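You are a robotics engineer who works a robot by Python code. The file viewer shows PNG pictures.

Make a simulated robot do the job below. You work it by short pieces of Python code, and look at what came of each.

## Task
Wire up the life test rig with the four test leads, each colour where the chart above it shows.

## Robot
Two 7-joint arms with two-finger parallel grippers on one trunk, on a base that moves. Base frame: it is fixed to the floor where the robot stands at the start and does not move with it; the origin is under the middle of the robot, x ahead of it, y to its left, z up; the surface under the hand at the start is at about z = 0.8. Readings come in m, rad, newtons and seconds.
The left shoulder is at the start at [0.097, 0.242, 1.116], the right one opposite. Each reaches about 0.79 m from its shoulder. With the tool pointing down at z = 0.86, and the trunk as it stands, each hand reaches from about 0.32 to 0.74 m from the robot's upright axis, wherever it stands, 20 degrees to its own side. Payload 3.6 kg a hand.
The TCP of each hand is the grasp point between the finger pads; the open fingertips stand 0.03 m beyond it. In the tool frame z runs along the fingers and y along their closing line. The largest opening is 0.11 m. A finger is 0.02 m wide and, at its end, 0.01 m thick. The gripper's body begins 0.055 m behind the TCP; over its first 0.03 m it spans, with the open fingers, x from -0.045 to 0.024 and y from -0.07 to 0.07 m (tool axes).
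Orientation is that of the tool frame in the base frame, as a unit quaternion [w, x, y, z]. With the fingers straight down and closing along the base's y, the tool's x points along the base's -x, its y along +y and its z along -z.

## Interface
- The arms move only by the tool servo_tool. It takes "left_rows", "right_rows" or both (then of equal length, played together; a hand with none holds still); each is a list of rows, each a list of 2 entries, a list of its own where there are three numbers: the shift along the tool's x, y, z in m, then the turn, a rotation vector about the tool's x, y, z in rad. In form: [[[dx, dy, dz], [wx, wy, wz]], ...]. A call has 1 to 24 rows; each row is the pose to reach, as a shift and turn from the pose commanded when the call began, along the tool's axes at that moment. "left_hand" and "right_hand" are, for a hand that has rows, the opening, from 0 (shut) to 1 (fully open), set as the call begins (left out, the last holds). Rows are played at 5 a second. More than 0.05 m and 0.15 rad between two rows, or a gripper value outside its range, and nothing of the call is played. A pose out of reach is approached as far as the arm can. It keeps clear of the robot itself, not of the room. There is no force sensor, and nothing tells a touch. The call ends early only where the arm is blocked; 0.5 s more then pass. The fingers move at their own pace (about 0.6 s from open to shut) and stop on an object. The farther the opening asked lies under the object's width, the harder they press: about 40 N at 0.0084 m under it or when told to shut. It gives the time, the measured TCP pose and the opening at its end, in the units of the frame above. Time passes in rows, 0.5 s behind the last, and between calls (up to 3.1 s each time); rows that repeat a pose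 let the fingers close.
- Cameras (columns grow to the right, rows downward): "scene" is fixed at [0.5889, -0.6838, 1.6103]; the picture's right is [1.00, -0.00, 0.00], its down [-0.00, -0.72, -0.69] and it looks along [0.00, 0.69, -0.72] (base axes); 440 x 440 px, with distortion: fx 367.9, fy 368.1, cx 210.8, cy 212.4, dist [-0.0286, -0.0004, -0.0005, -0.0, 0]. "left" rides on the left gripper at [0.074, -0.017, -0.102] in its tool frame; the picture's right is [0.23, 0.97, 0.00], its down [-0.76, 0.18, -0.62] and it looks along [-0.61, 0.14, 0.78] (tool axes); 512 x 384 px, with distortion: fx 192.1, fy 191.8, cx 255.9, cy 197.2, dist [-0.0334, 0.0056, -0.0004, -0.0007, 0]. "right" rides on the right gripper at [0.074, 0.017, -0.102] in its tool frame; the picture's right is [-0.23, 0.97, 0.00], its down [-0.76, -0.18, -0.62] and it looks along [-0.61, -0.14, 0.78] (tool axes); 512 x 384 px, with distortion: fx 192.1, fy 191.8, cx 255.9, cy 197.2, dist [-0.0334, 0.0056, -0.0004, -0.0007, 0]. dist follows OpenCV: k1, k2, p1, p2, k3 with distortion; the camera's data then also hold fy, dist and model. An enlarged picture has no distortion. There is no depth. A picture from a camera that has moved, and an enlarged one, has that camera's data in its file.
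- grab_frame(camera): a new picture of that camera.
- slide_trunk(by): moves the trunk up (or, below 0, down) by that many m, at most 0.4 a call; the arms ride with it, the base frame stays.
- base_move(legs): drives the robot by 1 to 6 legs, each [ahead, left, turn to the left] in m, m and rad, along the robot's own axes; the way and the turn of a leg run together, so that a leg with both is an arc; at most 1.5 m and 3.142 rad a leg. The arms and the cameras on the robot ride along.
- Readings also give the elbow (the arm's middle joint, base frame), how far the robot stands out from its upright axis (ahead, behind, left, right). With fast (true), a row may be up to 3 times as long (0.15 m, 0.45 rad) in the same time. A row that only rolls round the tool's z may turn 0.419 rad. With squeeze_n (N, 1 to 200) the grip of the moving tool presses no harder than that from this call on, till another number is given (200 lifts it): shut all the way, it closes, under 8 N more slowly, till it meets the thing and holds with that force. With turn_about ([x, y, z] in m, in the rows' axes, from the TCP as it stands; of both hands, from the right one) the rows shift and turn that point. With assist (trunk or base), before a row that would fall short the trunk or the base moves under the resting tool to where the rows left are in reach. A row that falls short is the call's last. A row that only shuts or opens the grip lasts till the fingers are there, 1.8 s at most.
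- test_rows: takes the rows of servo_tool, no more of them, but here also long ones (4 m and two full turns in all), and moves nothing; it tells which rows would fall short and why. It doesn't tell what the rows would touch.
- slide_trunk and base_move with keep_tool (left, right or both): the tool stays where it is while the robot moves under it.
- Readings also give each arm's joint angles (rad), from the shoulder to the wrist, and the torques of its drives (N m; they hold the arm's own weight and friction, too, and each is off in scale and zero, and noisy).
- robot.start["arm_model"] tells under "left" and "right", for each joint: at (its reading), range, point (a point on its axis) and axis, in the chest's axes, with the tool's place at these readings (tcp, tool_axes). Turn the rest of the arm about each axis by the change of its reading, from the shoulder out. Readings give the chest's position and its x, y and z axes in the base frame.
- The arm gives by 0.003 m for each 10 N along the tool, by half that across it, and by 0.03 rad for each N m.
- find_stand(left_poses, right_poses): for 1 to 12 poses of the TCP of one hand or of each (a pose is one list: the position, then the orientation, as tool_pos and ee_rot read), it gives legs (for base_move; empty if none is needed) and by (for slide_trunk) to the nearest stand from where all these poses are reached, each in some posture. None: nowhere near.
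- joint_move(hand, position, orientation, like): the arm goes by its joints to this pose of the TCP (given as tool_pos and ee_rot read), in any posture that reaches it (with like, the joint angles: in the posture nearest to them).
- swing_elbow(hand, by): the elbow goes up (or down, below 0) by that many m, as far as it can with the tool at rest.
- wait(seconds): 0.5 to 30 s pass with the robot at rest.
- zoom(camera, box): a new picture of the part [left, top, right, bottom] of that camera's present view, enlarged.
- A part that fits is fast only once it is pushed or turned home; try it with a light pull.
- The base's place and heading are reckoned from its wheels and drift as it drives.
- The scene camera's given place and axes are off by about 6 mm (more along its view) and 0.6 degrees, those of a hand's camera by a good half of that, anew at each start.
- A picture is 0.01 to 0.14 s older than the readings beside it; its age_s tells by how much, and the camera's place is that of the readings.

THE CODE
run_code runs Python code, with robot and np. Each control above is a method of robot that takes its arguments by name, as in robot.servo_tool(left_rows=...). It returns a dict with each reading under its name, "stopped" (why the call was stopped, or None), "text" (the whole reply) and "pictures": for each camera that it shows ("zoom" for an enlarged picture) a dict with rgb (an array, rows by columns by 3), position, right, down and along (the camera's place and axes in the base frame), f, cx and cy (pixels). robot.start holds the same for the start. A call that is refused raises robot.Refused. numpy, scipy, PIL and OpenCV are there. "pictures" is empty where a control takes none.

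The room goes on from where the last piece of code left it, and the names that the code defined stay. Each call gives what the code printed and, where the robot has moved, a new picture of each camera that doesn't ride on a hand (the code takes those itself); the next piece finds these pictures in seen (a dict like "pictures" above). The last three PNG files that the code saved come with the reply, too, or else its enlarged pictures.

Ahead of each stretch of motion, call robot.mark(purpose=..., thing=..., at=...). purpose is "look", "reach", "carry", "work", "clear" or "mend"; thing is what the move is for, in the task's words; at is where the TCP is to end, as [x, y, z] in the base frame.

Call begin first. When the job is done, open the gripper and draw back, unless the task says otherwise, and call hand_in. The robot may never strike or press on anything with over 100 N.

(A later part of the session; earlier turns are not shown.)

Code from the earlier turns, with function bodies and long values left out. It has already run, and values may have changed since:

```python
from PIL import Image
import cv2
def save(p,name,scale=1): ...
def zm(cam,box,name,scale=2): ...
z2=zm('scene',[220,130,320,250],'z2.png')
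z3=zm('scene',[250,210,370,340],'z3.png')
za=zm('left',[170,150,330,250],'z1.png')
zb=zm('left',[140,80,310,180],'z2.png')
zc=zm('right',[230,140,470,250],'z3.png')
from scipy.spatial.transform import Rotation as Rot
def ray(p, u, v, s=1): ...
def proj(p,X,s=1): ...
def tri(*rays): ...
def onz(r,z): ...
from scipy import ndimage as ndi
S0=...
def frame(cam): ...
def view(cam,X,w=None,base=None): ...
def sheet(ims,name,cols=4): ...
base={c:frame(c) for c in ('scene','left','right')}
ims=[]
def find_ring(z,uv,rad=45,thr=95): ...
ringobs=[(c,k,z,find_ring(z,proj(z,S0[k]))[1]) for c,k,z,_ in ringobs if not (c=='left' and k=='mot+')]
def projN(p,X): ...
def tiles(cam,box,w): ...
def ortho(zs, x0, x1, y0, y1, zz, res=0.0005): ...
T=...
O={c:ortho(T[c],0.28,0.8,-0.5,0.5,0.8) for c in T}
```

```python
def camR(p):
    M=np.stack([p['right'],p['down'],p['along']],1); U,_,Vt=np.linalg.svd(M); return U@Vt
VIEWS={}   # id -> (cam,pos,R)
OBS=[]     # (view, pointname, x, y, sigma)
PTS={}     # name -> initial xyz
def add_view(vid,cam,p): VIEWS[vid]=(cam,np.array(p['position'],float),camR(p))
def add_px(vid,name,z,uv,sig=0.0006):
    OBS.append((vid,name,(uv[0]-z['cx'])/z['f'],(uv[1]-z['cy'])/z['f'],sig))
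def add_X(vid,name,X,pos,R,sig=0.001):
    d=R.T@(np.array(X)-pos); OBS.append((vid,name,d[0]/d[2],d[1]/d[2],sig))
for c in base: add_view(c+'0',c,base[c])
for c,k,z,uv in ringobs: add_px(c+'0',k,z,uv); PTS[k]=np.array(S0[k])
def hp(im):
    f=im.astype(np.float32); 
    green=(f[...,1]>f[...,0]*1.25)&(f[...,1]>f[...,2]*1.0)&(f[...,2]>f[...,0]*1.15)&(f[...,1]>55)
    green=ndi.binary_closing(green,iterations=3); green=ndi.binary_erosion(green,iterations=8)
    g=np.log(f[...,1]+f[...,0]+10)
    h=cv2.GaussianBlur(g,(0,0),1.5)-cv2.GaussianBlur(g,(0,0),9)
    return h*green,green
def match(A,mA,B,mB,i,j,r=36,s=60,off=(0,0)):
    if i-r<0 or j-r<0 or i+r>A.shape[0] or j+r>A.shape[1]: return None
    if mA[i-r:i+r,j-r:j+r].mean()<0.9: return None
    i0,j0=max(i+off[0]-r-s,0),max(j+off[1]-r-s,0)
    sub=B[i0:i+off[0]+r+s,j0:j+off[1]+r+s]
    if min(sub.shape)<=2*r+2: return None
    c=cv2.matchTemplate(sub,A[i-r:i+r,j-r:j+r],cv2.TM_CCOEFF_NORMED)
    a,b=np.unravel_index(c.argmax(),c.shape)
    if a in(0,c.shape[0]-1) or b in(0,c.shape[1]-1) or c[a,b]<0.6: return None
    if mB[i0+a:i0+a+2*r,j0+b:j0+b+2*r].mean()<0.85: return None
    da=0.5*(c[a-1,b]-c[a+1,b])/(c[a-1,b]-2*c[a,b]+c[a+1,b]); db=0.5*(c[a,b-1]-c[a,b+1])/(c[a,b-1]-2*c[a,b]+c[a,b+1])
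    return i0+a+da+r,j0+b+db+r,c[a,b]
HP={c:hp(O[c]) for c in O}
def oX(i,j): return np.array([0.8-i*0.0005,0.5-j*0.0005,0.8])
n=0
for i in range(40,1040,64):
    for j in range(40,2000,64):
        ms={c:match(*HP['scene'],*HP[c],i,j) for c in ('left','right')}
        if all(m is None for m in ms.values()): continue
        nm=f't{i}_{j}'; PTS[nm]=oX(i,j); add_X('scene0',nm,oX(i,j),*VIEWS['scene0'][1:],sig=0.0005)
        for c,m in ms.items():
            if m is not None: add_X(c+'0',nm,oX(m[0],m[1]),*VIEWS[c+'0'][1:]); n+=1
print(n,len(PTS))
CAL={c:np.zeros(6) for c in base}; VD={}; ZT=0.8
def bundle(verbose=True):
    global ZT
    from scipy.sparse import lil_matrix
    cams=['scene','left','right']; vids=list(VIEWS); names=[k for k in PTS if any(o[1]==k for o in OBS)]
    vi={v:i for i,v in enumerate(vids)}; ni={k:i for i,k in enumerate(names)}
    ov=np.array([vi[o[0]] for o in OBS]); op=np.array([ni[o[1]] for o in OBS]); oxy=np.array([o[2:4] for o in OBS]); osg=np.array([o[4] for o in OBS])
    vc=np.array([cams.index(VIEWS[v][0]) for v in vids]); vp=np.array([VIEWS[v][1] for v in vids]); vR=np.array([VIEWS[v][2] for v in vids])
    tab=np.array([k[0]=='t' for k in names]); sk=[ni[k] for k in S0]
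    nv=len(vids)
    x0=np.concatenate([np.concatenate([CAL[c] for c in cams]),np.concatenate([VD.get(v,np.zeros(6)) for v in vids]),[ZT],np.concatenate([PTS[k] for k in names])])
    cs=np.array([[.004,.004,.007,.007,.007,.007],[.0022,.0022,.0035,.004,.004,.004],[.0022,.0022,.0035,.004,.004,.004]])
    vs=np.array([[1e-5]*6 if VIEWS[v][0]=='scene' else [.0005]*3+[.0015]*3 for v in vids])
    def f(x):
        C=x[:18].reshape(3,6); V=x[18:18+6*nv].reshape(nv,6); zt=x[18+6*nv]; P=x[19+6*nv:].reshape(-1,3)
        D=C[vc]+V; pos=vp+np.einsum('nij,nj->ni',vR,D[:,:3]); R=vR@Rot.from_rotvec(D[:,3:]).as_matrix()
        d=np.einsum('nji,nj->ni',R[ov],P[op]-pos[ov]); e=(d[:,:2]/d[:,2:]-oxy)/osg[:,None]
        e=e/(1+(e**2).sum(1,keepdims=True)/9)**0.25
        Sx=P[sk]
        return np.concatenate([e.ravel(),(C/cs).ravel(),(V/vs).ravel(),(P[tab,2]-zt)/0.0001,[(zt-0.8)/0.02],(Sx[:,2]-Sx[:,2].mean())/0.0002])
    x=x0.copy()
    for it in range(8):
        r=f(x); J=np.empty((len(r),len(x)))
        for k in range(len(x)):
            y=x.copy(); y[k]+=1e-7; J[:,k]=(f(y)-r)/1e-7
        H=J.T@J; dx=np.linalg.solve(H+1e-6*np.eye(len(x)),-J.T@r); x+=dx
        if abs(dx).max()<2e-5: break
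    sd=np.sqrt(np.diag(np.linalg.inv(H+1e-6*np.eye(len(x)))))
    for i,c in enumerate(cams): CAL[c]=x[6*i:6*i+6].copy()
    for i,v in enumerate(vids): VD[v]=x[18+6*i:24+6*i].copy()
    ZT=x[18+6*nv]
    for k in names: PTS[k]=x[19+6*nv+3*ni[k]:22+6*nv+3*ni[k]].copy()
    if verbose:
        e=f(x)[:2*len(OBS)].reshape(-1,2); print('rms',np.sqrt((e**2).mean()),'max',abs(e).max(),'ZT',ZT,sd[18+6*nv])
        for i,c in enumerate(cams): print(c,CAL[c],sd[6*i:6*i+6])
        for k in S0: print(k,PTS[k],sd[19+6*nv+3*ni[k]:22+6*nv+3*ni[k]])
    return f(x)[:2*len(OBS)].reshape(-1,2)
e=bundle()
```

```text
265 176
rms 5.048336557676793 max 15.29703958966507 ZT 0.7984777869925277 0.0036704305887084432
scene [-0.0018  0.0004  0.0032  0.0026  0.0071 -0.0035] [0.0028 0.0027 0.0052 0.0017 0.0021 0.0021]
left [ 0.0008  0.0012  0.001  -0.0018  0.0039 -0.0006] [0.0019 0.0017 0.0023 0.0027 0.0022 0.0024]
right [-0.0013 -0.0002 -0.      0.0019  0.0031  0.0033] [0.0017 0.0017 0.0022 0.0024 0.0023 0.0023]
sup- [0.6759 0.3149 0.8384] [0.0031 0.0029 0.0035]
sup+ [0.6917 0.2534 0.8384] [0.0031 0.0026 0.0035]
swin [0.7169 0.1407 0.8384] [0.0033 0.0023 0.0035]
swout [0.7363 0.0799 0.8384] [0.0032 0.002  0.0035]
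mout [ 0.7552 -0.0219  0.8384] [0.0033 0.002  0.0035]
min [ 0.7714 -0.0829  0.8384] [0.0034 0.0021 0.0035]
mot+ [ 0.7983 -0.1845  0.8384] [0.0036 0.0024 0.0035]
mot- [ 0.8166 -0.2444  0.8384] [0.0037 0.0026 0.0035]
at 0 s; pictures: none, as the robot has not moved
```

```python
import matplotlib; matplotlib.use('Agg'); import matplotlib.pyplot as plt
def plotres(e,vids):
    fig,ax=plt.subplots(len(vids),1,figsize=(12,5*len(vids)),squeeze=False)
    for a,v in zip(ax[:,0],vids):
        idx=[i for i,o in enumerate(OBS) if o[0]==v]
        P=np.array([PTS[OBS[i][1]] for i in idx]); a.quiver(-P[:,1],P[:,0],e[idx,0],e[idx,1],np.linalg.norm(e[idx],axis=1),angles='xy',scale=200); a.set_title(v); a.set_aspect('equal')
    plt.tight_layout(); plt.savefig('z1.png',dpi=80); plt.close()
plotres(e,['scene0','left0','right0'])
Image.fromarray(np.clip(128+np.vstack([HP['scene'][0],HP['left'][0]])*2500,0,255).astype(np.uint8)).resize((1200,1248)).save('z2.png')
```

```text
Traceback (most recent call last):
  File "code8", line 2, in <module>
    import matplotlib; matplotlib.use('Agg'); import matplotlib.pyplot as plt
    ^^^^^^^^^^^^^^^^^
ModuleNotFoundError: No module named 'matplotlib'
at 0 s; pictures: none, as the robot has not moved
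```

```python
def plotres(e,vids,k=4):
    ims=[]
    for v in vids:
        im=np.full((520,1000,3),255,np.uint8)
        for i,o in enumerate(OBS):
            if o[0]!=v: continue
            P=PTS[o[1]]; a=(int((0.5-P[1])*1000),int((0.82-P[0])*1000))
            cv2.circle(im,a,2,(0,0,0),-1); cv2.line(im,a,(int(a[0]+k*e[i,0]),int(a[1]+k*e[i,1])),(255,0,0),1)
        ims.append(im)
    sheet(ims,'z1.png',1)
plotres(e,['left0','right0'])
Image.fromarray(np.clip(128+np.vstack([HP['scene'][0],HP['left'][0]])*2500,0,255).astype(np.uint8)).resize((1200,1248)).save('z2.png')
```

```text
at 0 s; pictures: z1.png, z2.png
```

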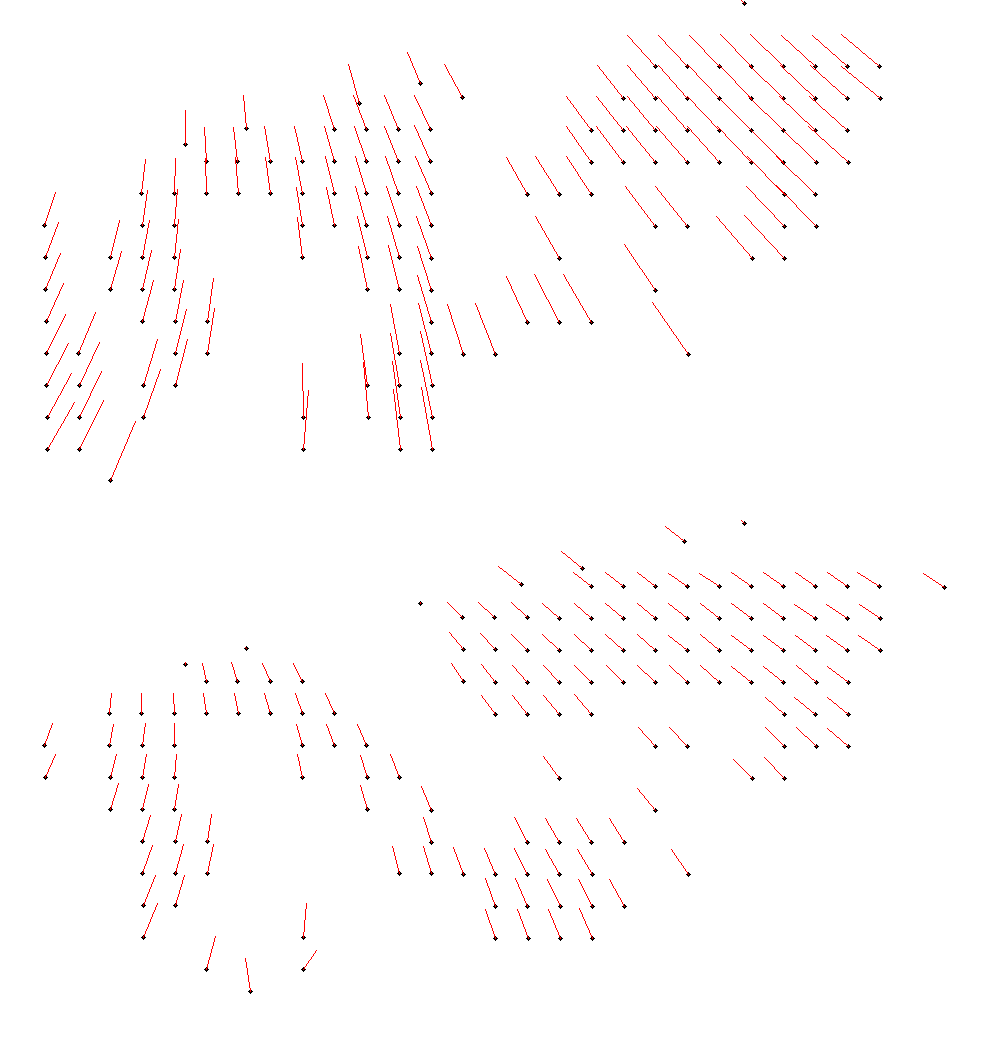

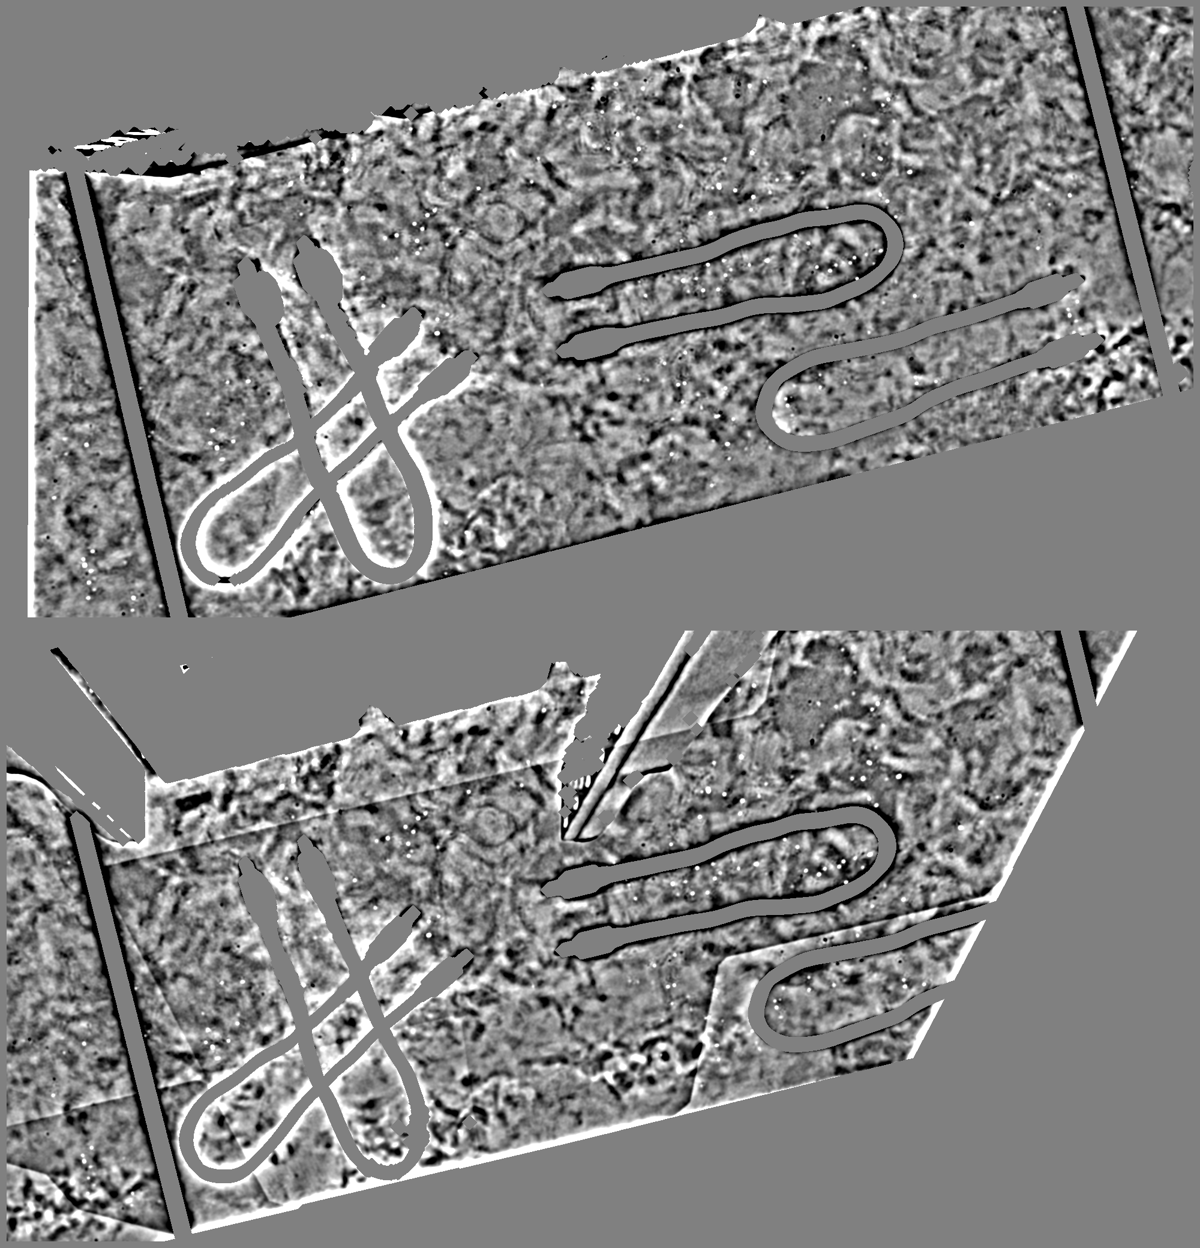

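```python
def bundle(verbose=True,its=10):
    global ZT
    cams=['scene','left','right']; vids=list(VIEWS); used=set(o[1] for o in OBS); names=[k for k in PTS if k in used]
    vi={v:i for i,v in enumerate(vids)}; ni={k:i for i,k in enumerate(names)}
    ov=np.array([vi[o[0]] for o in OBS]); op=np.array([ni[o[1]] for o in OBS]); oxy=np.array([o[2:4] for o in OBS]); osg=np.array([o[4] for o in OBS])
    vc=np.array([cams.index(VIEWS[v][0]) for v in vids]); vp=np.array([VIEWS[v][1] for v in vids]); vR=np.array([VIEWS[v][2] for v in vids])
    tab=np.array([k[0]=='t' for k in names]); sk=[ni[k] for k in S0]
    nv=len(vids); W=np.ones(len(OBS))
    x=np.concatenate([np.concatenate([CAL[c] for c in cams]),np.concatenate([VD.get(v,np.zeros(6)) for v in vids]),[ZT],np.concatenate([PTS[k] for k in names])])
    cs=np.array([[.004,.004,.007,.007,.007,.007],[.0022,.0022,.0035,.004,.004,.004],[.0022,.0022,.0035,.004,.004,.004]])
    vs=np.array([[1e-5]*6 if VIEWS[v][0]=='scene' else [.0005]*3+[.0015]*3 for v in vids])
    def f(x):
        C=x[:18].reshape(3,6); V=x[18:18+6*nv].reshape(nv,6); zt=x[18+6*nv]; P=x[19+6*nv:].reshape(-1,3)
        D=C[vc]+V; pos=vp+np.einsum('nij,nj->ni',vR,D[:,:3]); R=vR@Rot.from_rotvec(D[:,3:]).as_matrix()
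        d=np.einsum('nji,nj->ni',R[ov],P[op]-pos[ov]); e=(d[:,:2]/d[:,2:]-oxy)/osg[:,None]*W[:,None]
        Sx=P[sk]
        return np.concatenate([e.ravel(),(C/cs).ravel(),(V/vs).ravel(),(P[tab,2]-zt)/0.0001,[(zt-0.8)/0.02],(Sx[:,2]-Sx[:,2].mean())/0.0002])
    for it in range(its):
        if it>=2:
            e=f(x)[:2*len(OBS)].reshape(-1,2)/W[:,None]; W[:]=1/np.sqrt(1+(e**2).sum(1)/4)
        r=f(x); J=np.empty((len(r),len(x)))
        for k in range(len(x)):
            y=x.copy(); y[k]+=1e-7; J[:,k]=(f(y)-r)/1e-7
        H=J.T@J; dx=np.linalg.solve(H+1e-6*np.eye(len(x)),-J.T@r); x+=dx
        if it>3 and abs(dx).max()<3e-5: break
    sd=np.sqrt(np.diag(np.linalg.inv(H+1e-6*np.eye(len(x)))))
    for i,c in enumerate(cams): CAL[c]=x[6*i:6*i+6].copy()
    for i,v in enumerate(vids): VD[v]=x[18+6*i:24+6*i].copy()
    ZT=x[18+6*nv]
    for k in names: PTS[k]=x[19+6*nv+3*ni[k]:22+6*nv+3*ni[k]].copy()
    e=f(x)[:2*len(OBS)].reshape(-1,2)/W[:,None]
    if verbose:
        print('rms',np.sqrt((e**2).mean()),'max',abs(e).max(),'ZT',ZT,sd[18+6*nv])
        for i,c in enumerate(cams): print(c,CAL[c],sd[6*i:6*i+6])
        for k in S0: print(k,PTS[k],sd[19+6*nv+3*ni[k]:22+6*nv+3*ni[k]])
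    return e
e=bundle(); plotres(e,['left0','right0'],10)
```

```text
rms 0.8926342698002331 max 18.735633918530947 ZT 0.7949584288978961 0.0035643889848382196
scene [ 0.0036  0.0004  0.0061  0.0036  0.0116 -0.0063] [0.0026 0.0024 0.0049 0.0008 0.0018 0.0019]
left [ 0.0008 -0.     -0.0035  0.0025  0.0051  0.0023] [0.0019 0.0016 0.0023 0.0018 0.002  0.0022]
right [-0.0009 -0.0002  0.0012  0.0013  0.0036  0.0075] [0.0017 0.0016 0.0022 0.0018 0.002  0.0022]
sup- [0.6822 0.3191 0.8351] [0.0029 0.0028 0.0034]
sup+ [0.6977 0.2568 0.8351] [0.0029 0.0025 0.0034]
swin [0.7259 0.1439 0.8351] [0.0029 0.0021 0.0034]
swout [0.7416 0.0814 0.8351] [0.003  0.0019 0.0034]
mout [ 0.7662 -0.0168  0.8351] [0.0031 0.0018 0.0034]
min [ 0.7818 -0.0792  0.8351] [0.0031 0.0019 0.0034]
mot+ [ 0.8076 -0.1823  0.8351] [0.0032 0.0022 0.0034]
mot- [ 0.8232 -0.2448  0.8351] [0.0033 0.0024 0.0034]
at 0 s; pictures: z1.png
```

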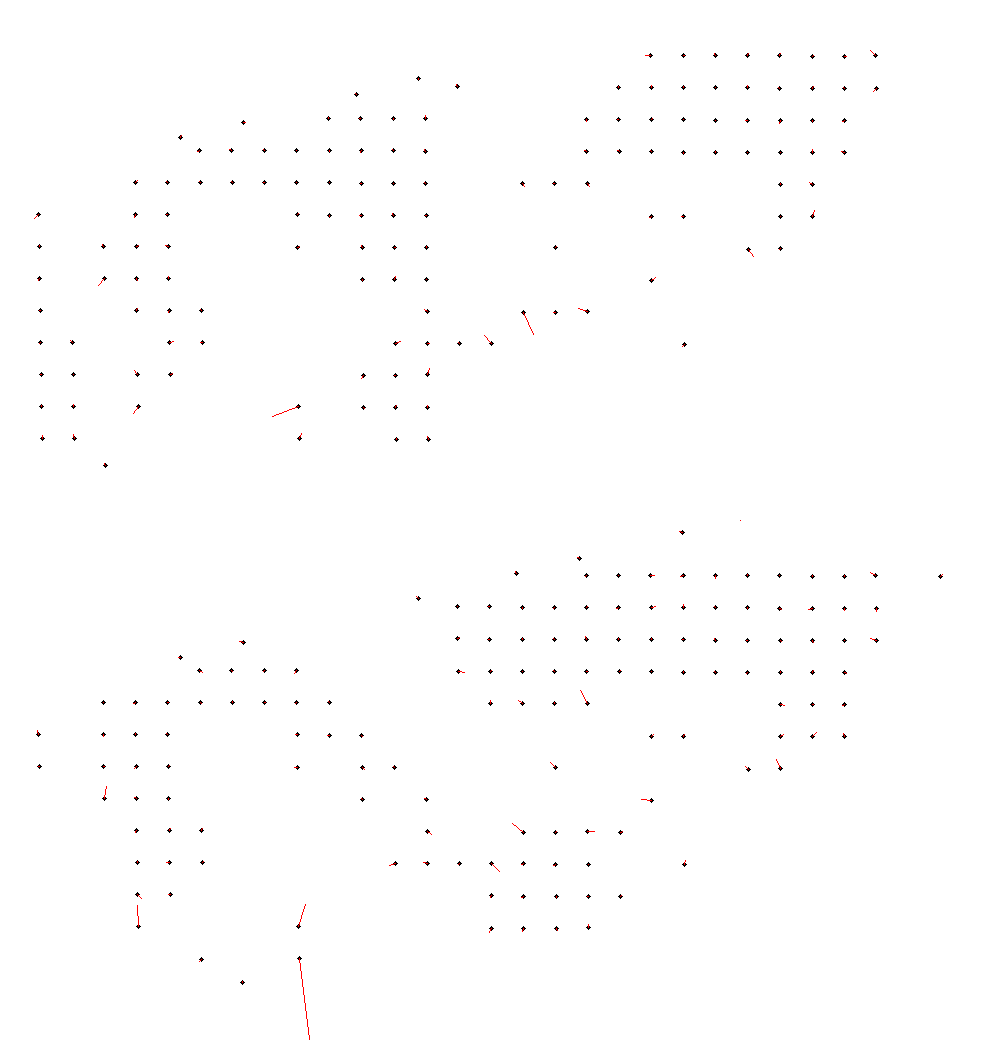

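```python
OBS[:]=[o for o,ee in zip(OBS,e) if np.linalg.norm(ee)<2.5]
def cor(p,cam=None,vid=None):
    cam=cam or p['cam']; D=CAL[cam]+(VD[vid] if vid in VD else 0); R=camR(p)
    q=dict(p); q['position']=np.array(p['position'])+R@D[:3]; R2=R@Rot.from_rotvec(D[3:]).as_matrix()
    q['right'],q['down'],q['along']=R2.T; return q
def gridmap(zs,x0,x1,y0,y1,zz,res,step=0.05):
    im=ortho(zs,x0,x1,y0,y1,zz,res).copy()
    for x in np.arange(np.ceil(x0/step)*step,x1,step):
        i=int(round((x1-x)/res)); cv2.line(im,(0,i),(12,i),(255,255,255),1); cv2.putText(im,f'{x:.2f}',(14,i+4),0,0.4,(255,255,255),1)
    for y in np.arange(np.ceil(y0/step)*step,y1,step):
        j=int(round((y1-y)/res)); cv2.line(im,(j,0),(j,12),(255,255,255),1); cv2.putText(im,f'{y:.2f}',(j-14,24),0,0.4,(255,255,255),1)
    return im
zs=[cor(view('left',X,base=base['left']),vid='left0') for X in ([.6,.27,.8],[.52,.15,.8],[.55,0.02,.8])]
Image.fromarray(gridmap(zs,0.48,0.64,-0.02,0.32,ZT+0.0075,0.00025)).save('z1.png')
zfl=robot.zoom(camera='left',box=[120,130,220,230])['pictures']['zoom']; save(zfl,'z2.png',2)
zfs=robot.zoom(camera='scene',box=[60,110,140,195])['pictures']['zoom']; save(zfs,'z3.png',2)
```

```text
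at 0 s; pictures: z1.png, z2.png, z3.png
```

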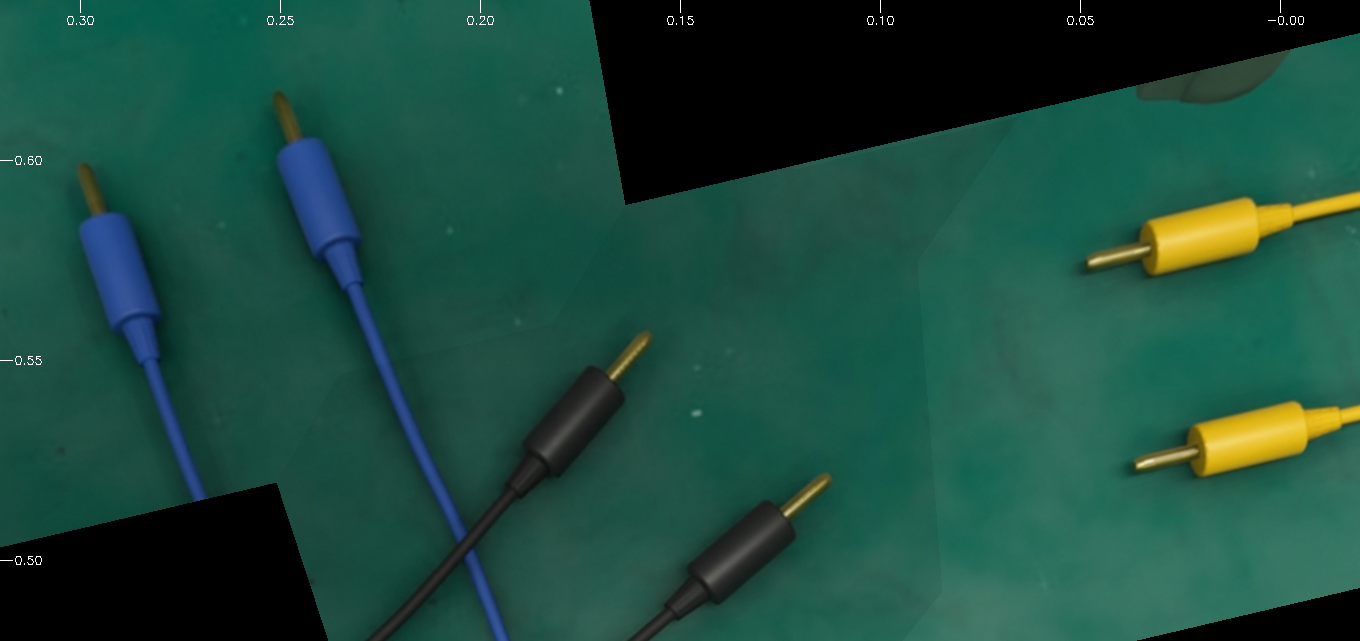

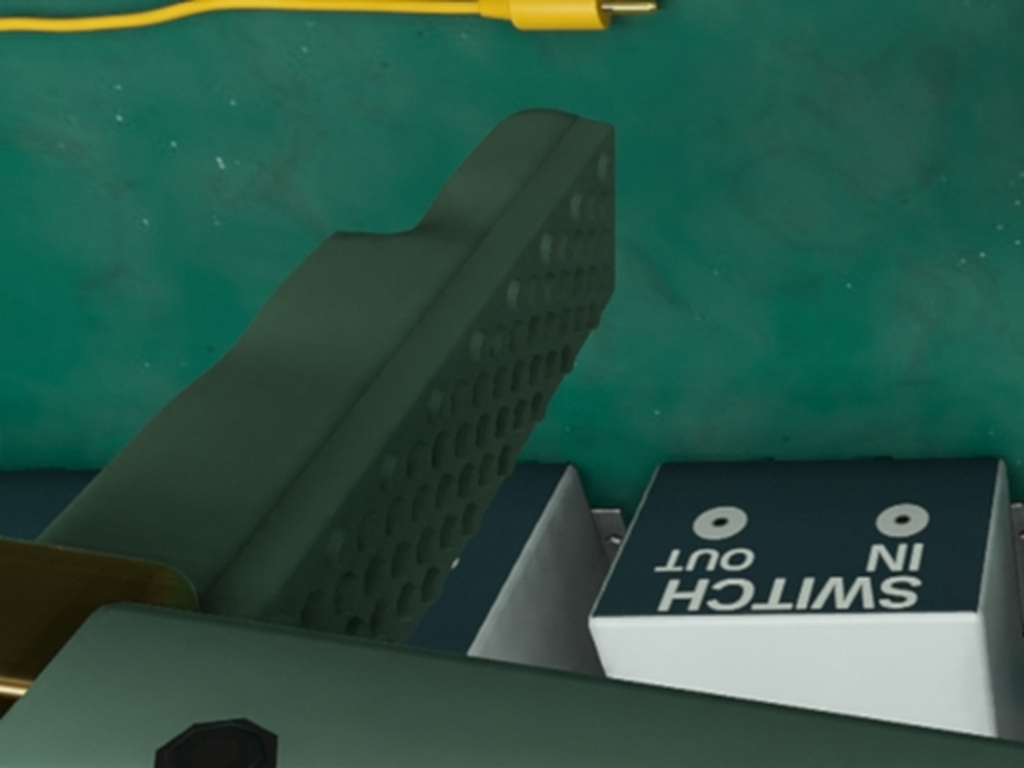

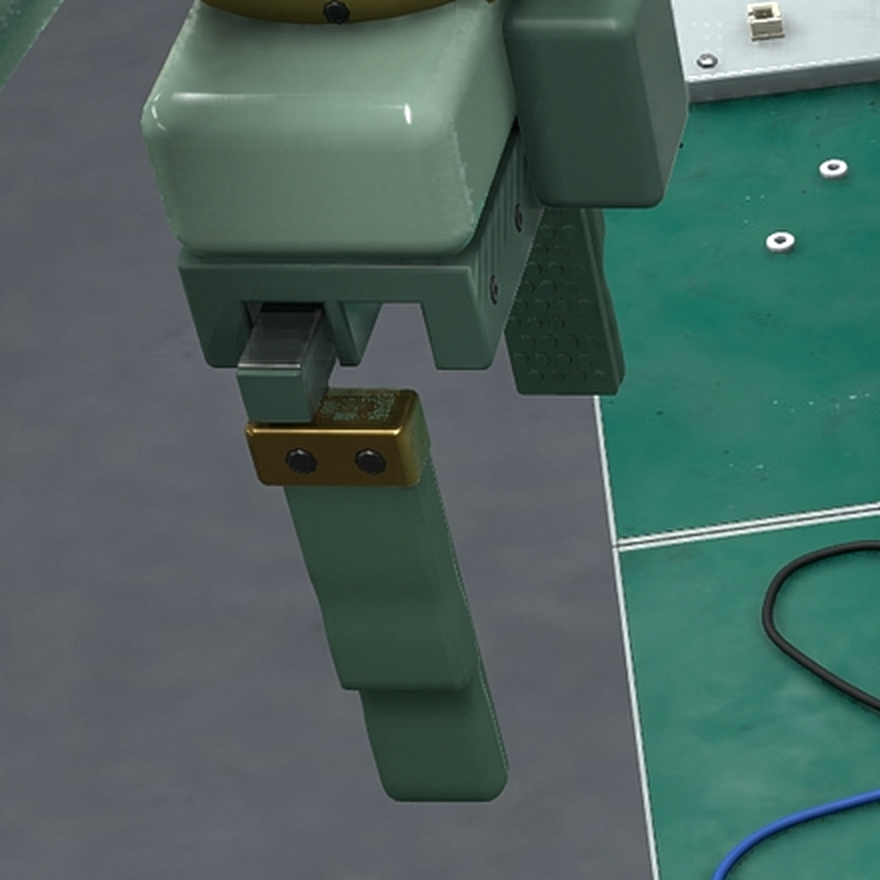

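```python
def toolR(psi,th):
    psi=np.radians(psi); th=np.radians(th)
    a=np.array([np.cos(psi),np.sin(psi),0]); up=np.array([0,0,1.])
    z=a*np.sin(th)-up*np.cos(th); x=-a*np.cos(th)-up*np.sin(th)
    return np.stack([x,np.cross(z,x),z],1)
def R2q(R): q=Rot.from_matrix(R).as_quat(); return [q[3],q[0],q[1],q[2]]
def q2R(q): return Rot.from_quat([q[1],q[2],q[3],q[0]]).as_matrix()
def hv(psi): return np.array([np.cos(np.radians(psi)),np.sin(np.radians(psi)),0])
Sx=np.array([PTS[k] for k in S0]); dv=Sx[0]-Sx[-1]; PSI=np.degrees(np.arctan2(-dv[0],dv[1])); print('PSI',PSI, Sx@hv(PSI), Sx@hv(PSI+90))
TH=25
def tcp_for(c,psi,th=None):
    # c: plug body centre ; finger tip centre placed 3 mm ahead, 1 mm below
    R=toolR(psi,TH if th is None else th); return c+0.003*hv(psi)+np.array([0,0,-0.001])-0.03*R[:,2],R
def pose(c,psi,th=None):
    p,R=tcp_for(np.array(c,float),psi,th); return list(map(float,p))+list(map(float,R2q(R)))
zp=ZT+0.0065
PL={'K1':([0.502,0.1347,zp],-48.5),'K2':([0.535,0.1765,zp],-39.7),'B1':([0.590,0.2405,zp],20.5),'B2':([0.572,0.290,zp],18.8),'Y1':([0.581,0.020,zp],103),'Y2':([0.5305,0.008,zp],102),'R1':([0.571,-0.365,zp],-76),'R2':([0.523,-0.386,zp],-74)}
def sp(k): return pose(PTS[k]-0.013*hv(PSI),PSI)
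def pp(k): return pose(*PL[k])
for name,l,r in [('all',[pp('K1'),pp('K2'),sp('sup-'),sp('mout')],[pp('B1'),pp('B2'),sp('min'),sp('mot-'),pp('Y1'),pp('Y2'),sp('swout'),sp('mot+'),pp('R1'),pp('R2'),sp('swin'),sp('sup+')]),
    ('leftblue',[pp('K1'),pp('K2'),sp('sup-'),sp('mout'),pp('B1'),pp('B2'),sp('min'),sp('mot-')],None),
    ('black',[pp('K1'),pp('K2'),sp('sup-'),sp('mout')],None),('rblue',None,[pp('B1'),pp('B2'),sp('min'),sp('mot-')]),('ry',None,[pp('Y1'),pp('Y2'),sp('swout'),sp('mot+')]),('rr',None,[pp('R1'),pp('R2'),sp('swin'),sp('sup+')])]:
    kw={}
    if l: kw['left_poses']=l
    if r: kw['right_poses']=r
    try: print(name,robot.find_stand(**kw)['text'])
    except Exception as ex: print(name,ex)
# lead lengths from the map
def plen(P): P=np.array(P,float); return np.linalg.norm(np.diff(P,axis=0),axis=1).sum()/1400
print('yellow',plen([(710,321),(820,296),(870,277),(935,258),(1005,246),(1035,260),(1046,285),(1035,312),(1000,338),(960,351),(885,357),(840,370),(725,394)]))
print('red',plen([(1198,348),(1090,380),(1040,399),(950,417),(905,442),(891,478),(905,508),(940,519),(985,508),(1060,482),(1090,463),(1212,419)]))
print('blue',plen([(311,377),(345,460),(362,530),(400,620),(425,660),(460,673),(488,652),(495,600),(483,555),(450,497),(382,349)]))
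print('black',plen([(492,464),(400,545),(350,600),(300,662),(265,678),(228,665),(217,630),(240,585),(300,542),(350,512),(400,462),(436,416)]))
```

```text
PSI 14.038120172248536 [0.7392 0.7392 0.7392 0.7392 0.7392 0.7393 0.7393 0.7392] [ 0.1441  0.0799 -0.0364 -0.1009 -0.2022 -0.2664 -0.3727 -0.4372]
all legs: [[0.15, 0.075, 0.0]]
by: 0.0
leftblue legs: [[0.225, -0.3, 0.0]]
by: 0.0
black legs: [[0.075, -0.075, 0.0], [0.0, 0.0, -0.262]]
by: 0.0
rblue legs: [[0.075, 0.075, 0.0], [0.0, 0.0, 0.262]]
by: -0.1
ry legs: [[0.15, 0.075, 0.0]]
by: 0.0
rr legs: [[0.075, 0.075, 0.0], [0.0, 0.0, 0.262]]
by: -0.1
yellow 0.514161152276691
red 0.5062259304549441
blue 0.5054105717662806
black 0.5019514584111142
at 0 s; pictures: scene
```

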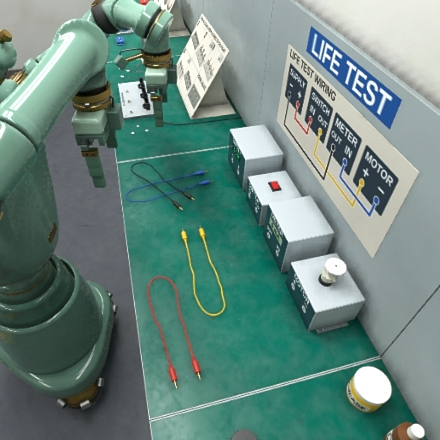

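```python
zr=[cor(z,vid='right0') for z in tiles('right',[60,0,420,190],200)]
Image.fromarray(gridmap(zr,-0.1,0.7,-0.9,0.9,0.0,0.0015,0.1)).save('z1.png')
zs_=cor(robot.zoom(camera='scene',box=[0,150,200,440])['pictures']['zoom'],'scene'); 
im=zs_['rgb'].copy()
for zz in (0.0,0.3,0.6,0.8,1.0):
    for x in (0,0.1,0.2,0.3):
        u,v=proj(zs_,[x,0,zz]); cv2.circle(im,(int(u),int(v)),2,(255,0,0),-1); cv2.putText(im,f'{x},{zz}',(int(u)+2,int(v)-3),0,0.3,(255,255,0),1)
Image.fromarray(im).resize((880,880),Image.LANCZOS).save('z2.png')
zz_=robot.zoom(camera='right',box=[180,0,400,140])['pictures']['zoom']; save(zz_,'z3.png',2)
```

```text
at 0 s; pictures: z1.png, z2.png, z3.png
```

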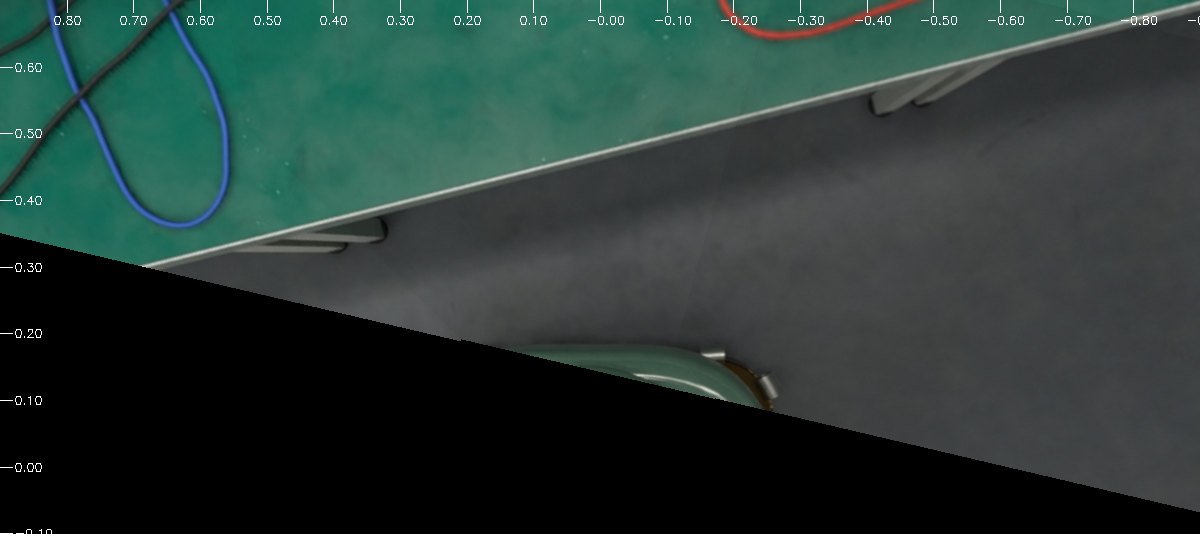

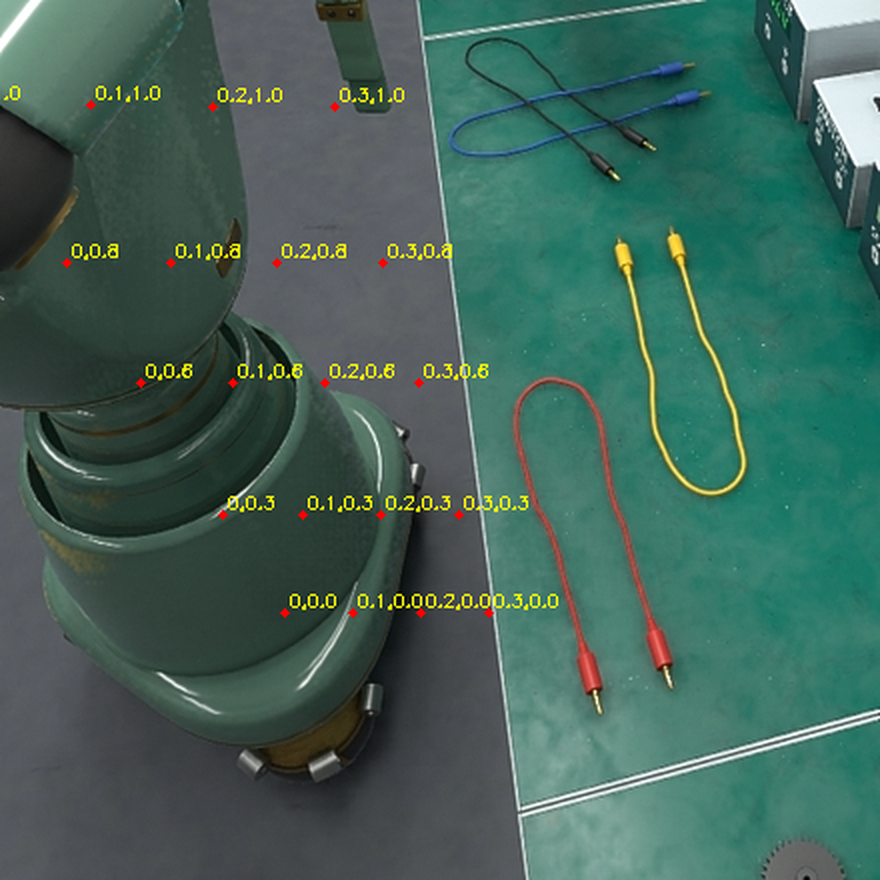

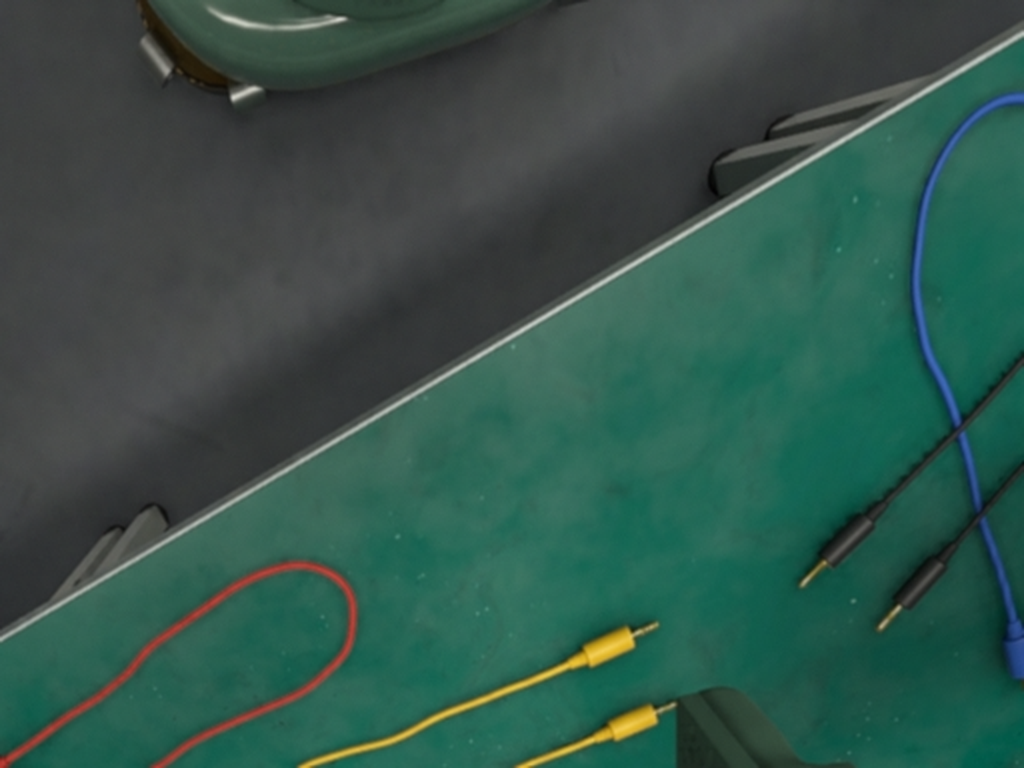

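```python
AM=robot.start['arm_model']
def rodr(a,t):
    K=np.array([[0,-a[2],a[1]],[a[2],0,-a[0]],[-a[1],a[0],0]]); return np.eye(3)+np.sin(t)*K+(1-np.cos(t))*K@K
ARM={h:dict(at=np.array(m['at']),lo=np.array(m['range'])[:,0],hi=np.array(m['range'])[:,1],pt=np.array(m['point']),ax=np.array(m['axis'])/np.linalg.norm(m['axis'],axis=1)[:,None],tcp=np.array(m['tcp']),R=Rot.from_matrix(np.array(m['tool_axes']).T).as_matrix()) for h,m in AM.items()}
def fk(h,q):
    m=ARM[h]; R=np.eye(3); t=np.zeros(3); P=[];A=[]
    for i in range(7):
        P.append(R@m['pt'][i]+t); A.append(R@m['ax'][i])
        Ri=rodr(m['ax'][i],q[i]-m['at'][i]); t=t+R@(m['pt'][i]-Ri@m['pt'][i]); R=R@Ri
    return R@m['tcp']+t,R@m['R'],np.array(P),np.array(A)
def chest_for(u0,v0,hd):
    Rz=rodr([0,0,1],np.radians(hd)); b=u0*hv(PSI)+v0*hv(PSI+90)
    return b+Rz@np.array([0.078,0,1.1191]),Rz@np.array(robot.start['chest axes']).T
def ik(h,ch,p,R,q0,its=60,mid=0.15):
    m=ARM[h]; pc=ch[1].T@(p-ch[0]); Rc=ch[1].T@R; q=np.array(q0,float)
    for it in range(its):
        t,Rt,P,A=fk(h,q); e=np.concatenate([pc-t,0.3*Rot.from_matrix(Rc@Rt.T).as_rotvec()])
        J=np.vstack([np.cross(A,t-P).T,0.3*A.T]); Ji=J.T@np.linalg.inv(J@J.T+1e-4*np.eye(6))
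        g=(np.maximum(0,0.5-(q-m['lo']))-np.maximum(0,0.5-(m['hi']-q)))*mid*(it<its-8)
        dq=Ji@e+(np.eye(7)-Ji@J)@g*3; s=max(1,abs(dq).max()/0.3); q=np.clip(q+dq/s,m['lo'],m['hi'])
        if np.linalg.norm(e)<1e-4 and abs(dq).max()<1e-3: break
    t,Rt,P,A=fk(h,q); err=np.linalg.norm(np.concatenate([pc-t,0.3*Rot.from_matrix(Rc@Rt.T).as_rotvec()]))
    return q,err,np.minimum(q-m['lo'],m['hi']-q).min(),ch[0]+ch[1]@P[3]
def PR(ps): return np.array(ps[:3]),q2R(ps[3:])
ch=chest_for(0.12,-0.06,PSI)
rng=np.random.default_rng(0)
def sols(h,ch,p,R,n=25):
    out=[]
    for k in range(n):
        q,err,mg,el=ik(h,ch,p,R,rng.uniform(ARM[h]['lo'],ARM[h]['hi']))
        if err<1e-3: out.append((mg,q,el))
    out.sort(key=lambda o:-o[0]); keep=[]
    for o in out:
        if all(abs(o[1]-k[1])[4:].max()>1.2 for k in keep): keep.append(o)
    return keep
for nm,ps in [('Y1',pp('Y1')),('mot+',sp('mot+')),('swout',sp('swout')),('B2',pp('B2')),('R1',pp('R1')),('sup+',sp('sup+'))]:
    print(nm)
    for mg,q,el in sols('right',ch,*PR(ps)): print('   ',round(mg,2),q.round(2),el.round(2))
```

```text
Y1
    0.5 [ 0.67  0.27 -0.54  1.98  1.76 -2.37  0.23] [ 0.45 -0.27  0.85]
    0.47 [ 1.11  0.63 -1.14  1.98 -2.39  1.62  2.28] [ 0.53 -0.35  0.96]
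    0.39 [ 1.96  0.57 -2.17  1.98  1.81 -0.72 -0.07] [ 0.59 -0.32  1.15]
    0.1 [ 2.17  0.39 -2.47  1.98 -1.35  0.4   2.67] [ 0.58 -0.27  1.21]
mot+
    0.78 [ 1.67  0.99 -1.68  1.73  1.49 -1.27  1.23] [ 0.53 -0.43  1.09]
    0.49 [0.76 0.12 0.12 1.73 2.37 2.36 2.16] [ 0.47 -0.23  0.87]
    0.36 [ 2.05  0.9  -2.2   1.73 -2.13  0.99 -2.42] [ 0.54 -0.41  1.15]
swout
    0.69 [ 1.64  0.29 -1.63  1.54  1.48 -1.61  1.8 ] [ 0.59 -0.23  1.07]
    0.49 [ 1.96  0.2  -2.07  1.54 -2.19  1.2  -1.99] [ 0.59 -0.2   1.15]
    0.2 [ 0.86 -0.2  -0.44  1.54  2.23  2.28  2.77] [ 0.46 -0.12  0.89]
    0.0 [ 1.11  0.12 -0.89  1.54  2.82  2.16 -3.  ] [ 0.53 -0.19  0.93]
B2
R1
    0.19 [-0.58  2.09  0.13  2.33 -2.43  1.42 -0.76] [ 0.48 -0.47  1.21]
    0.13 [ 0.45 -0.27  0.58  2.33  0.24 -2.55  1.55] [ 0.36 -0.15  0.82]
    0.05 [ 2.22 -0.33  2.51  2.33  2.15  0.39  2.32] [ 0.54 -0.09  1.22]
    0.0 [ 0.22  1.21 -0.29  2.33  1.78 -2.5  -3.  ] [ 0.38 -0.51  1.  ]
sup+
    0.07 [ 1.57 -0.33 -1.52  0.83  1.41 -1.62  1.7 ] [ 0.52 -0.05  1.06]
    0.06 [ 1.69 -0.34 -1.75  0.83 -2.39  1.48 -2.29] [ 0.53 -0.04  1.08]
at 0 s; pictures: none, as the robot has not moved
```

```python
qR=np.array([1.65,0.6,-1.65,1.6,1.5,-1.5,1.5]); qR2=np.array([1.9,0.6,-1.9,1.6,-2.1,1.3,-2.2])
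print('left sols')
for nm,ps in [('K1',pp('K1')),('sup-',sp('sup-')),('mout',sp('mout')),('B2',pp('B2'))]:
    print(nm)
    for mg,q,el in sols('left',ch,*PR(ps),n=16): print('   ',round(mg,2),q.round(2),el.round(2))
names=['Y1','Y2','swout','mot+','B1','B2','min','mot-','mout','R1','R2','swin','sup+']
getp=lambda k: pp(k) if k in PL else sp(k)
print(names)
for hd in (14,25,35):
  for v0 in (-0.12,-0.06,0.0,0.06):
    c=chest_for(0.12,v0,hd); row=[]
    for k in names:
        q,err,mg,el=ik('right',c,*PR(getp(k)),qR); row.append(f'{mg:5.2f}' if err<1e-3 else '  -- ')
    print(hd,v0,' '.join(row))
```

```text
left sols
K1
    0.22 [ 1.91  0.63 -2.15  2.29 -2.44  0.92 -2.58] [0.38 0.45 1.13]
    0.22 [ 1.83  0.67 -2.07  2.3   1.22 -1.    1.01] [0.38 0.46 1.11]
    0.04 [ 0.9   0.66 -1.05  2.3  -2.83  1.79  2.83] [0.3  0.44 0.92]
sup-
    0.73 [ 1.79  0.73 -1.83  1.75  1.48 -1.32  1.55] [0.37 0.47 1.11]
    0.49 [ 0.78  0.09 -0.2   1.75  2.37  2.36  2.48] [0.35 0.3  0.87]
    0.49 [ 1.82  0.72 -1.88  1.75 -2.38  1.28 -2.31] [0.37 0.47 1.12]
mout
    0.05 [ 1.69 -0.35 -1.75  0.81 -2.39  1.48 -2.3 ] [0.47 0.17 1.08]
    0.05 [ 1.69 -0.35 -1.75  0.81  1.61 -1.48  1.7 ] [0.47 0.17 1.08]
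B2
    0.38 [ 1.29  0.86 -1.39  2.13  1.31 -1.76  1.9 ] [0.31 0.49 1.01]
    0.36 [ 0.46  0.1  -0.23  2.13  2.17  2.51  2.48] [0.26 0.28 0.82]
    0.26 [ 1.93  0.76 -2.16  2.13 -2.6   1.3  -1.82] [0.35 0.48 1.13]
['Y1', 'Y2', 'swout', 'mot+', 'B1', 'B2', 'min', 'mot-', 'mout', 'R1', 'R2', 'swin', 'sup+']
14 -0.12  0.62  0.42  0.51  0.75   --    --   0.80  0.78  0.81   --    --   0.29   -- 
14 -0.06  0.54  0.34  0.69  0.78  0.18   --   0.76  0.85  0.81   --    --   0.49  0.07
14 0.0  0.50  0.29  0.86  0.85  0.38  0.20  0.76  0.96  0.76  0.08  0.15  0.68  0.31
14 0.06  0.50  0.29  0.79  0.95  0.56  0.40  0.79  1.02  0.75  0.35  0.30  0.85  0.51
25 -0.12  0.42  0.24  0.81  0.56  0.25  0.03  0.59  0.61  0.66   --    --   0.61  0.18
25 -0.06  0.35  0.16  0.73  0.61  0.44  0.26  0.56  0.70  0.59   --    --   0.80  0.42
25 0.0  0.32  0.13  0.63  0.69  0.63  0.45  0.57  0.82  0.56  0.20  0.10  0.74  0.62
25 0.06  0.34  0.15  0.58  0.81  0.57  0.64  0.62  0.95  0.57  0.37  0.28  0.64  0.81
35 -0.12  0.26  0.09  0.66  0.43  0.49  0.31  0.42  0.50  0.48   --    --   0.83  0.50
35 -0.06  0.20  0.02  0.54  0.50  0.61  0.50  0.41  0.61  0.42  0.05   --   0.67  0.71
35 0.0  0.20  0.02  0.46  0.60  0.55  0.55  0.44  0.75  0.41  0.19  0.12  0.55  0.82
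35 0.06  0.23  0.06  0.42  0.74  0.39  0.52  0.52  0.74  0.44  0.34  0.27  0.46  0.66
at 0 s; pictures: none, as the robot has not moved
```

```python
def uv2(u,v,z): return u*hv(PSI)+v*hv(PSI+90)+np.array([0,0,z])
def touv(X): X=np.array(X); return np.array([X@hv(PSI),X@hv(PSI+90),X[2]])
PL['R2d']=(uv2(0.46,-0.41,zp),PSI-115)
names=['Y1','Y2','mot+','B2','K2','mot-','R1','R2','R2d','sup+']
print(names)
for u0 in (0.08,0.10,0.12):
  for v0 in (0.02,0.05,0.08):
    c=chest_for(u0,v0,PSI); row=[]
    for k in names:
        q,err,mg,el=ik('right',c,*PR(getp(k)),qR); row.append(f'{mg:5.2f}' if err<1e-3 else '  -- ')
    for k in ('K1','K2','sup-'):
        q,err,mg,el=ik('left',c,*PR(getp(k)),qR); row.append(f'L{mg:5.2f}' if err<1e-3 else 'L  -- ')
    print(u0,v0,' '.join(row))
c=chest_for(0.10,0.05,PSI)
for k in names:
    q,err,mg,el=ik('right',c,*PR(getp(k)),qR); q2,err2,mg2,el2=ik('right',c,*PR(getp(k)),qR2); print(k,q.round(2),round(err,3),touv(el).round(2),'|',q2.round(2),round(err2,3),touv(el2).round(2))
```

```text
['Y1', 'Y2', 'mot+', 'B2', 'K2', 'mot-', 'R1', 'R2', 'R2d', 'sup+']
0.08 0.02  0.66  0.44  1.02  0.25   --   1.04  0.19  0.25   --   0.30 L 0.48 L 0.54 L 0.86
0.08 0.05  0.66  0.44  1.03  0.35   --   1.05  0.32  0.38   --   0.41 L 0.54 L 0.60 L 0.78
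0.08 0.08  0.67  0.45  1.04  0.44   --   1.04  0.44  0.46   --   0.51 L 0.62 L 0.66 L 0.70
0.1 0.02  0.57  0.36  0.97  0.26   --   1.02  0.18  0.25   --   0.35 L 0.41 L 0.47 L 0.90
0.1 0.05  0.57  0.36  1.01  0.36   --   1.03  0.31  0.32   --   0.45 L 0.48 L 0.53 L 0.82
0.1 0.08  0.59  0.38  1.02  0.45   --   1.04  0.44  0.41   --   0.54 L 0.55 L 0.59 L 0.73
0.12 0.02  0.49  0.29  0.88  0.27   --   1.01  0.18  0.20   --   0.38 L 0.35 L 0.40 L 0.83
0.12 0.05  0.49  0.29  0.93  0.37   --   1.02  0.31  0.27   --   0.47 L 0.42 L 0.46 L 0.85
0.12 0.08  0.51  0.30  1.00  0.46   --   1.03  0.44  0.36   --   0.57 L 0.49 L 0.52 L 0.76
Y1 [ 1.5   0.97 -1.59  1.94  1.92 -1.21 -0.32] 0.0 [ 0.39 -0.43  1.06] | [ 1.93  0.89 -2.14  1.94 -1.58  0.87 -3.  ] 0.318 [ 0.41 -0.42  1.13]
Y2 [ 1.5   1.07 -1.65  2.15  1.8  -1.15 -0.19] 0.0 [ 0.36 -0.45  1.06] | [ 2.15  0.87 -2.45  2.15 -1.62  0.63 -3.  ] 0.241 [ 0.41 -0.42  1.17]
mot+ [ 1.59  1.09 -1.55  1.48  1.62 -1.18  0.79] 0.0 [ 0.36 -0.46  1.08] | [ 1.99  1.04 -2.14  1.48 -1.9   0.93 -2.87] 0.0 [ 0.38 -0.45  1.14]
B2 [ 1.51 -0.04 -1.63  1.47  1.4  -1.74  2.03] 0.0 [ 0.5  -0.15  1.03] | [ 1.78 -0.1  -1.94  1.47 -2.41  1.42 -1.89] 0.0 [ 0.5  -0.13  1.1 ]
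K2 [ 2.16 -0.27 -2.34  1.64  2.11 -1.3   3.  ] 0.009 [ 0.48 -0.09  1.21] | [ 1.81 -0.04 -1.97  1.64 -2.39  1.89 -1.09] 0.0 [ 0.51 -0.15  1.11]
mot- [ 1.58  1.13 -1.53  1.32  1.74 -1.14  0.54] 0.0 [ 0.35 -0.46  1.08] | [ 2.    1.08 -2.18  1.32 -1.7   0.89 -3.  ] 0.043 [ 0.37 -0.46  1.13]
R1 [ 1.66  1.6  -1.84  2.06  1.53 -1.74  2.69] 0.0 [ 0.22 -0.5   1.1 ] | [ 1.8   1.6  -1.98  2.06 -2.69  1.74 -1.52] 0.0 [ 0.22 -0.5   1.1 ]
R2 [ 1.64  1.78 -1.87  2.19  1.43 -1.68  2.61] 0.0 [ 0.16 -0.5   1.11] | [ 1.26  1.76 -1.55  2.19 -2.66  1.59 -1.46] 0.0 [ 0.17 -0.5   1.13]
R2d [ 2.07  1.34 -2.3   2.1   1.85 -1.9   3.  ] 0.126 [ 0.29 -0.49  1.12] | [ 1.92  1.36 -2.12  2.1  -2.56  1.96 -0.98] 0.0 [ 0.29 -0.49  1.11]
sup+ [ 1.65  0.04 -1.64  1.24  1.51 -1.56  1.74] 0.0 [ 0.51 -0.18  1.07] | [ 1.77  0.02 -1.83  1.24 -2.34  1.41 -2.2 ] 0.0 [ 0.51 -0.17  1.1 ]
at 0 s; pictures: none, as the robot has not moved
```

```python
p,R=tcp_for(np.array(PL['Y1'][0]),PL['Y1'][1])
robot.mark(purpose='reach',thing='yellow test lead',at=[float(x) for x in p])
r=robot.base_move(legs=[[0.093,0.062,float(np.radians(PSI))]]); print(r['text'])
ST=r
L=frame('left'); Rr=frame('right'); save(L,'L.png',2); save(Rr,'R.png',2)
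```

```text
t: 2.2
left_tool_pos: [0.4981, 0.3588, 1.1295]
left_ee_rot: [0.0, -0.125, 0.992, 0.0]
left_width: 0.1097
left_joint angles: [2.398, 0.667, -1.721, 1.74, 2.82, -2.135, 1.813]
left_joint torques: [14.53, -2.0, 5.64, -2.23, 0.08, 0.34, -0.15]
left_elbow: [0.285, 0.5497, 1.2611]
right_tool_pos: [0.4962, 0.0595, 1.1903]
right_ee_rot: [0.0, -0.125, 0.992, 0.0]
right_width: 0.11
right_joint angles: [2.559, 0.546, -1.628, 1.803, -1.604, 2.173, -2.599]
right_joint torques: [14.91, 0.17, 6.9, -4.03, 0.04, 0.04, 0.0]
right_elbow: [0.4678, -0.2227, 1.3107]
trunk travel left (down, up): [-0.233, 0.53]
robot x, y, heading: [0.0827, 0.0704, 0.25]
stands out: [0.527, 0.3, 0.481, 0.439]
chest position: [0.1595, 0.0918, 1.12]
chest axes: [[0.9462, 0.242, -0.2148], [-0.2478, 0.9688, -0.0004], [0.208, 0.0536, 0.9767]]
at 2 s; pictures: scene, L.png, R.png
```

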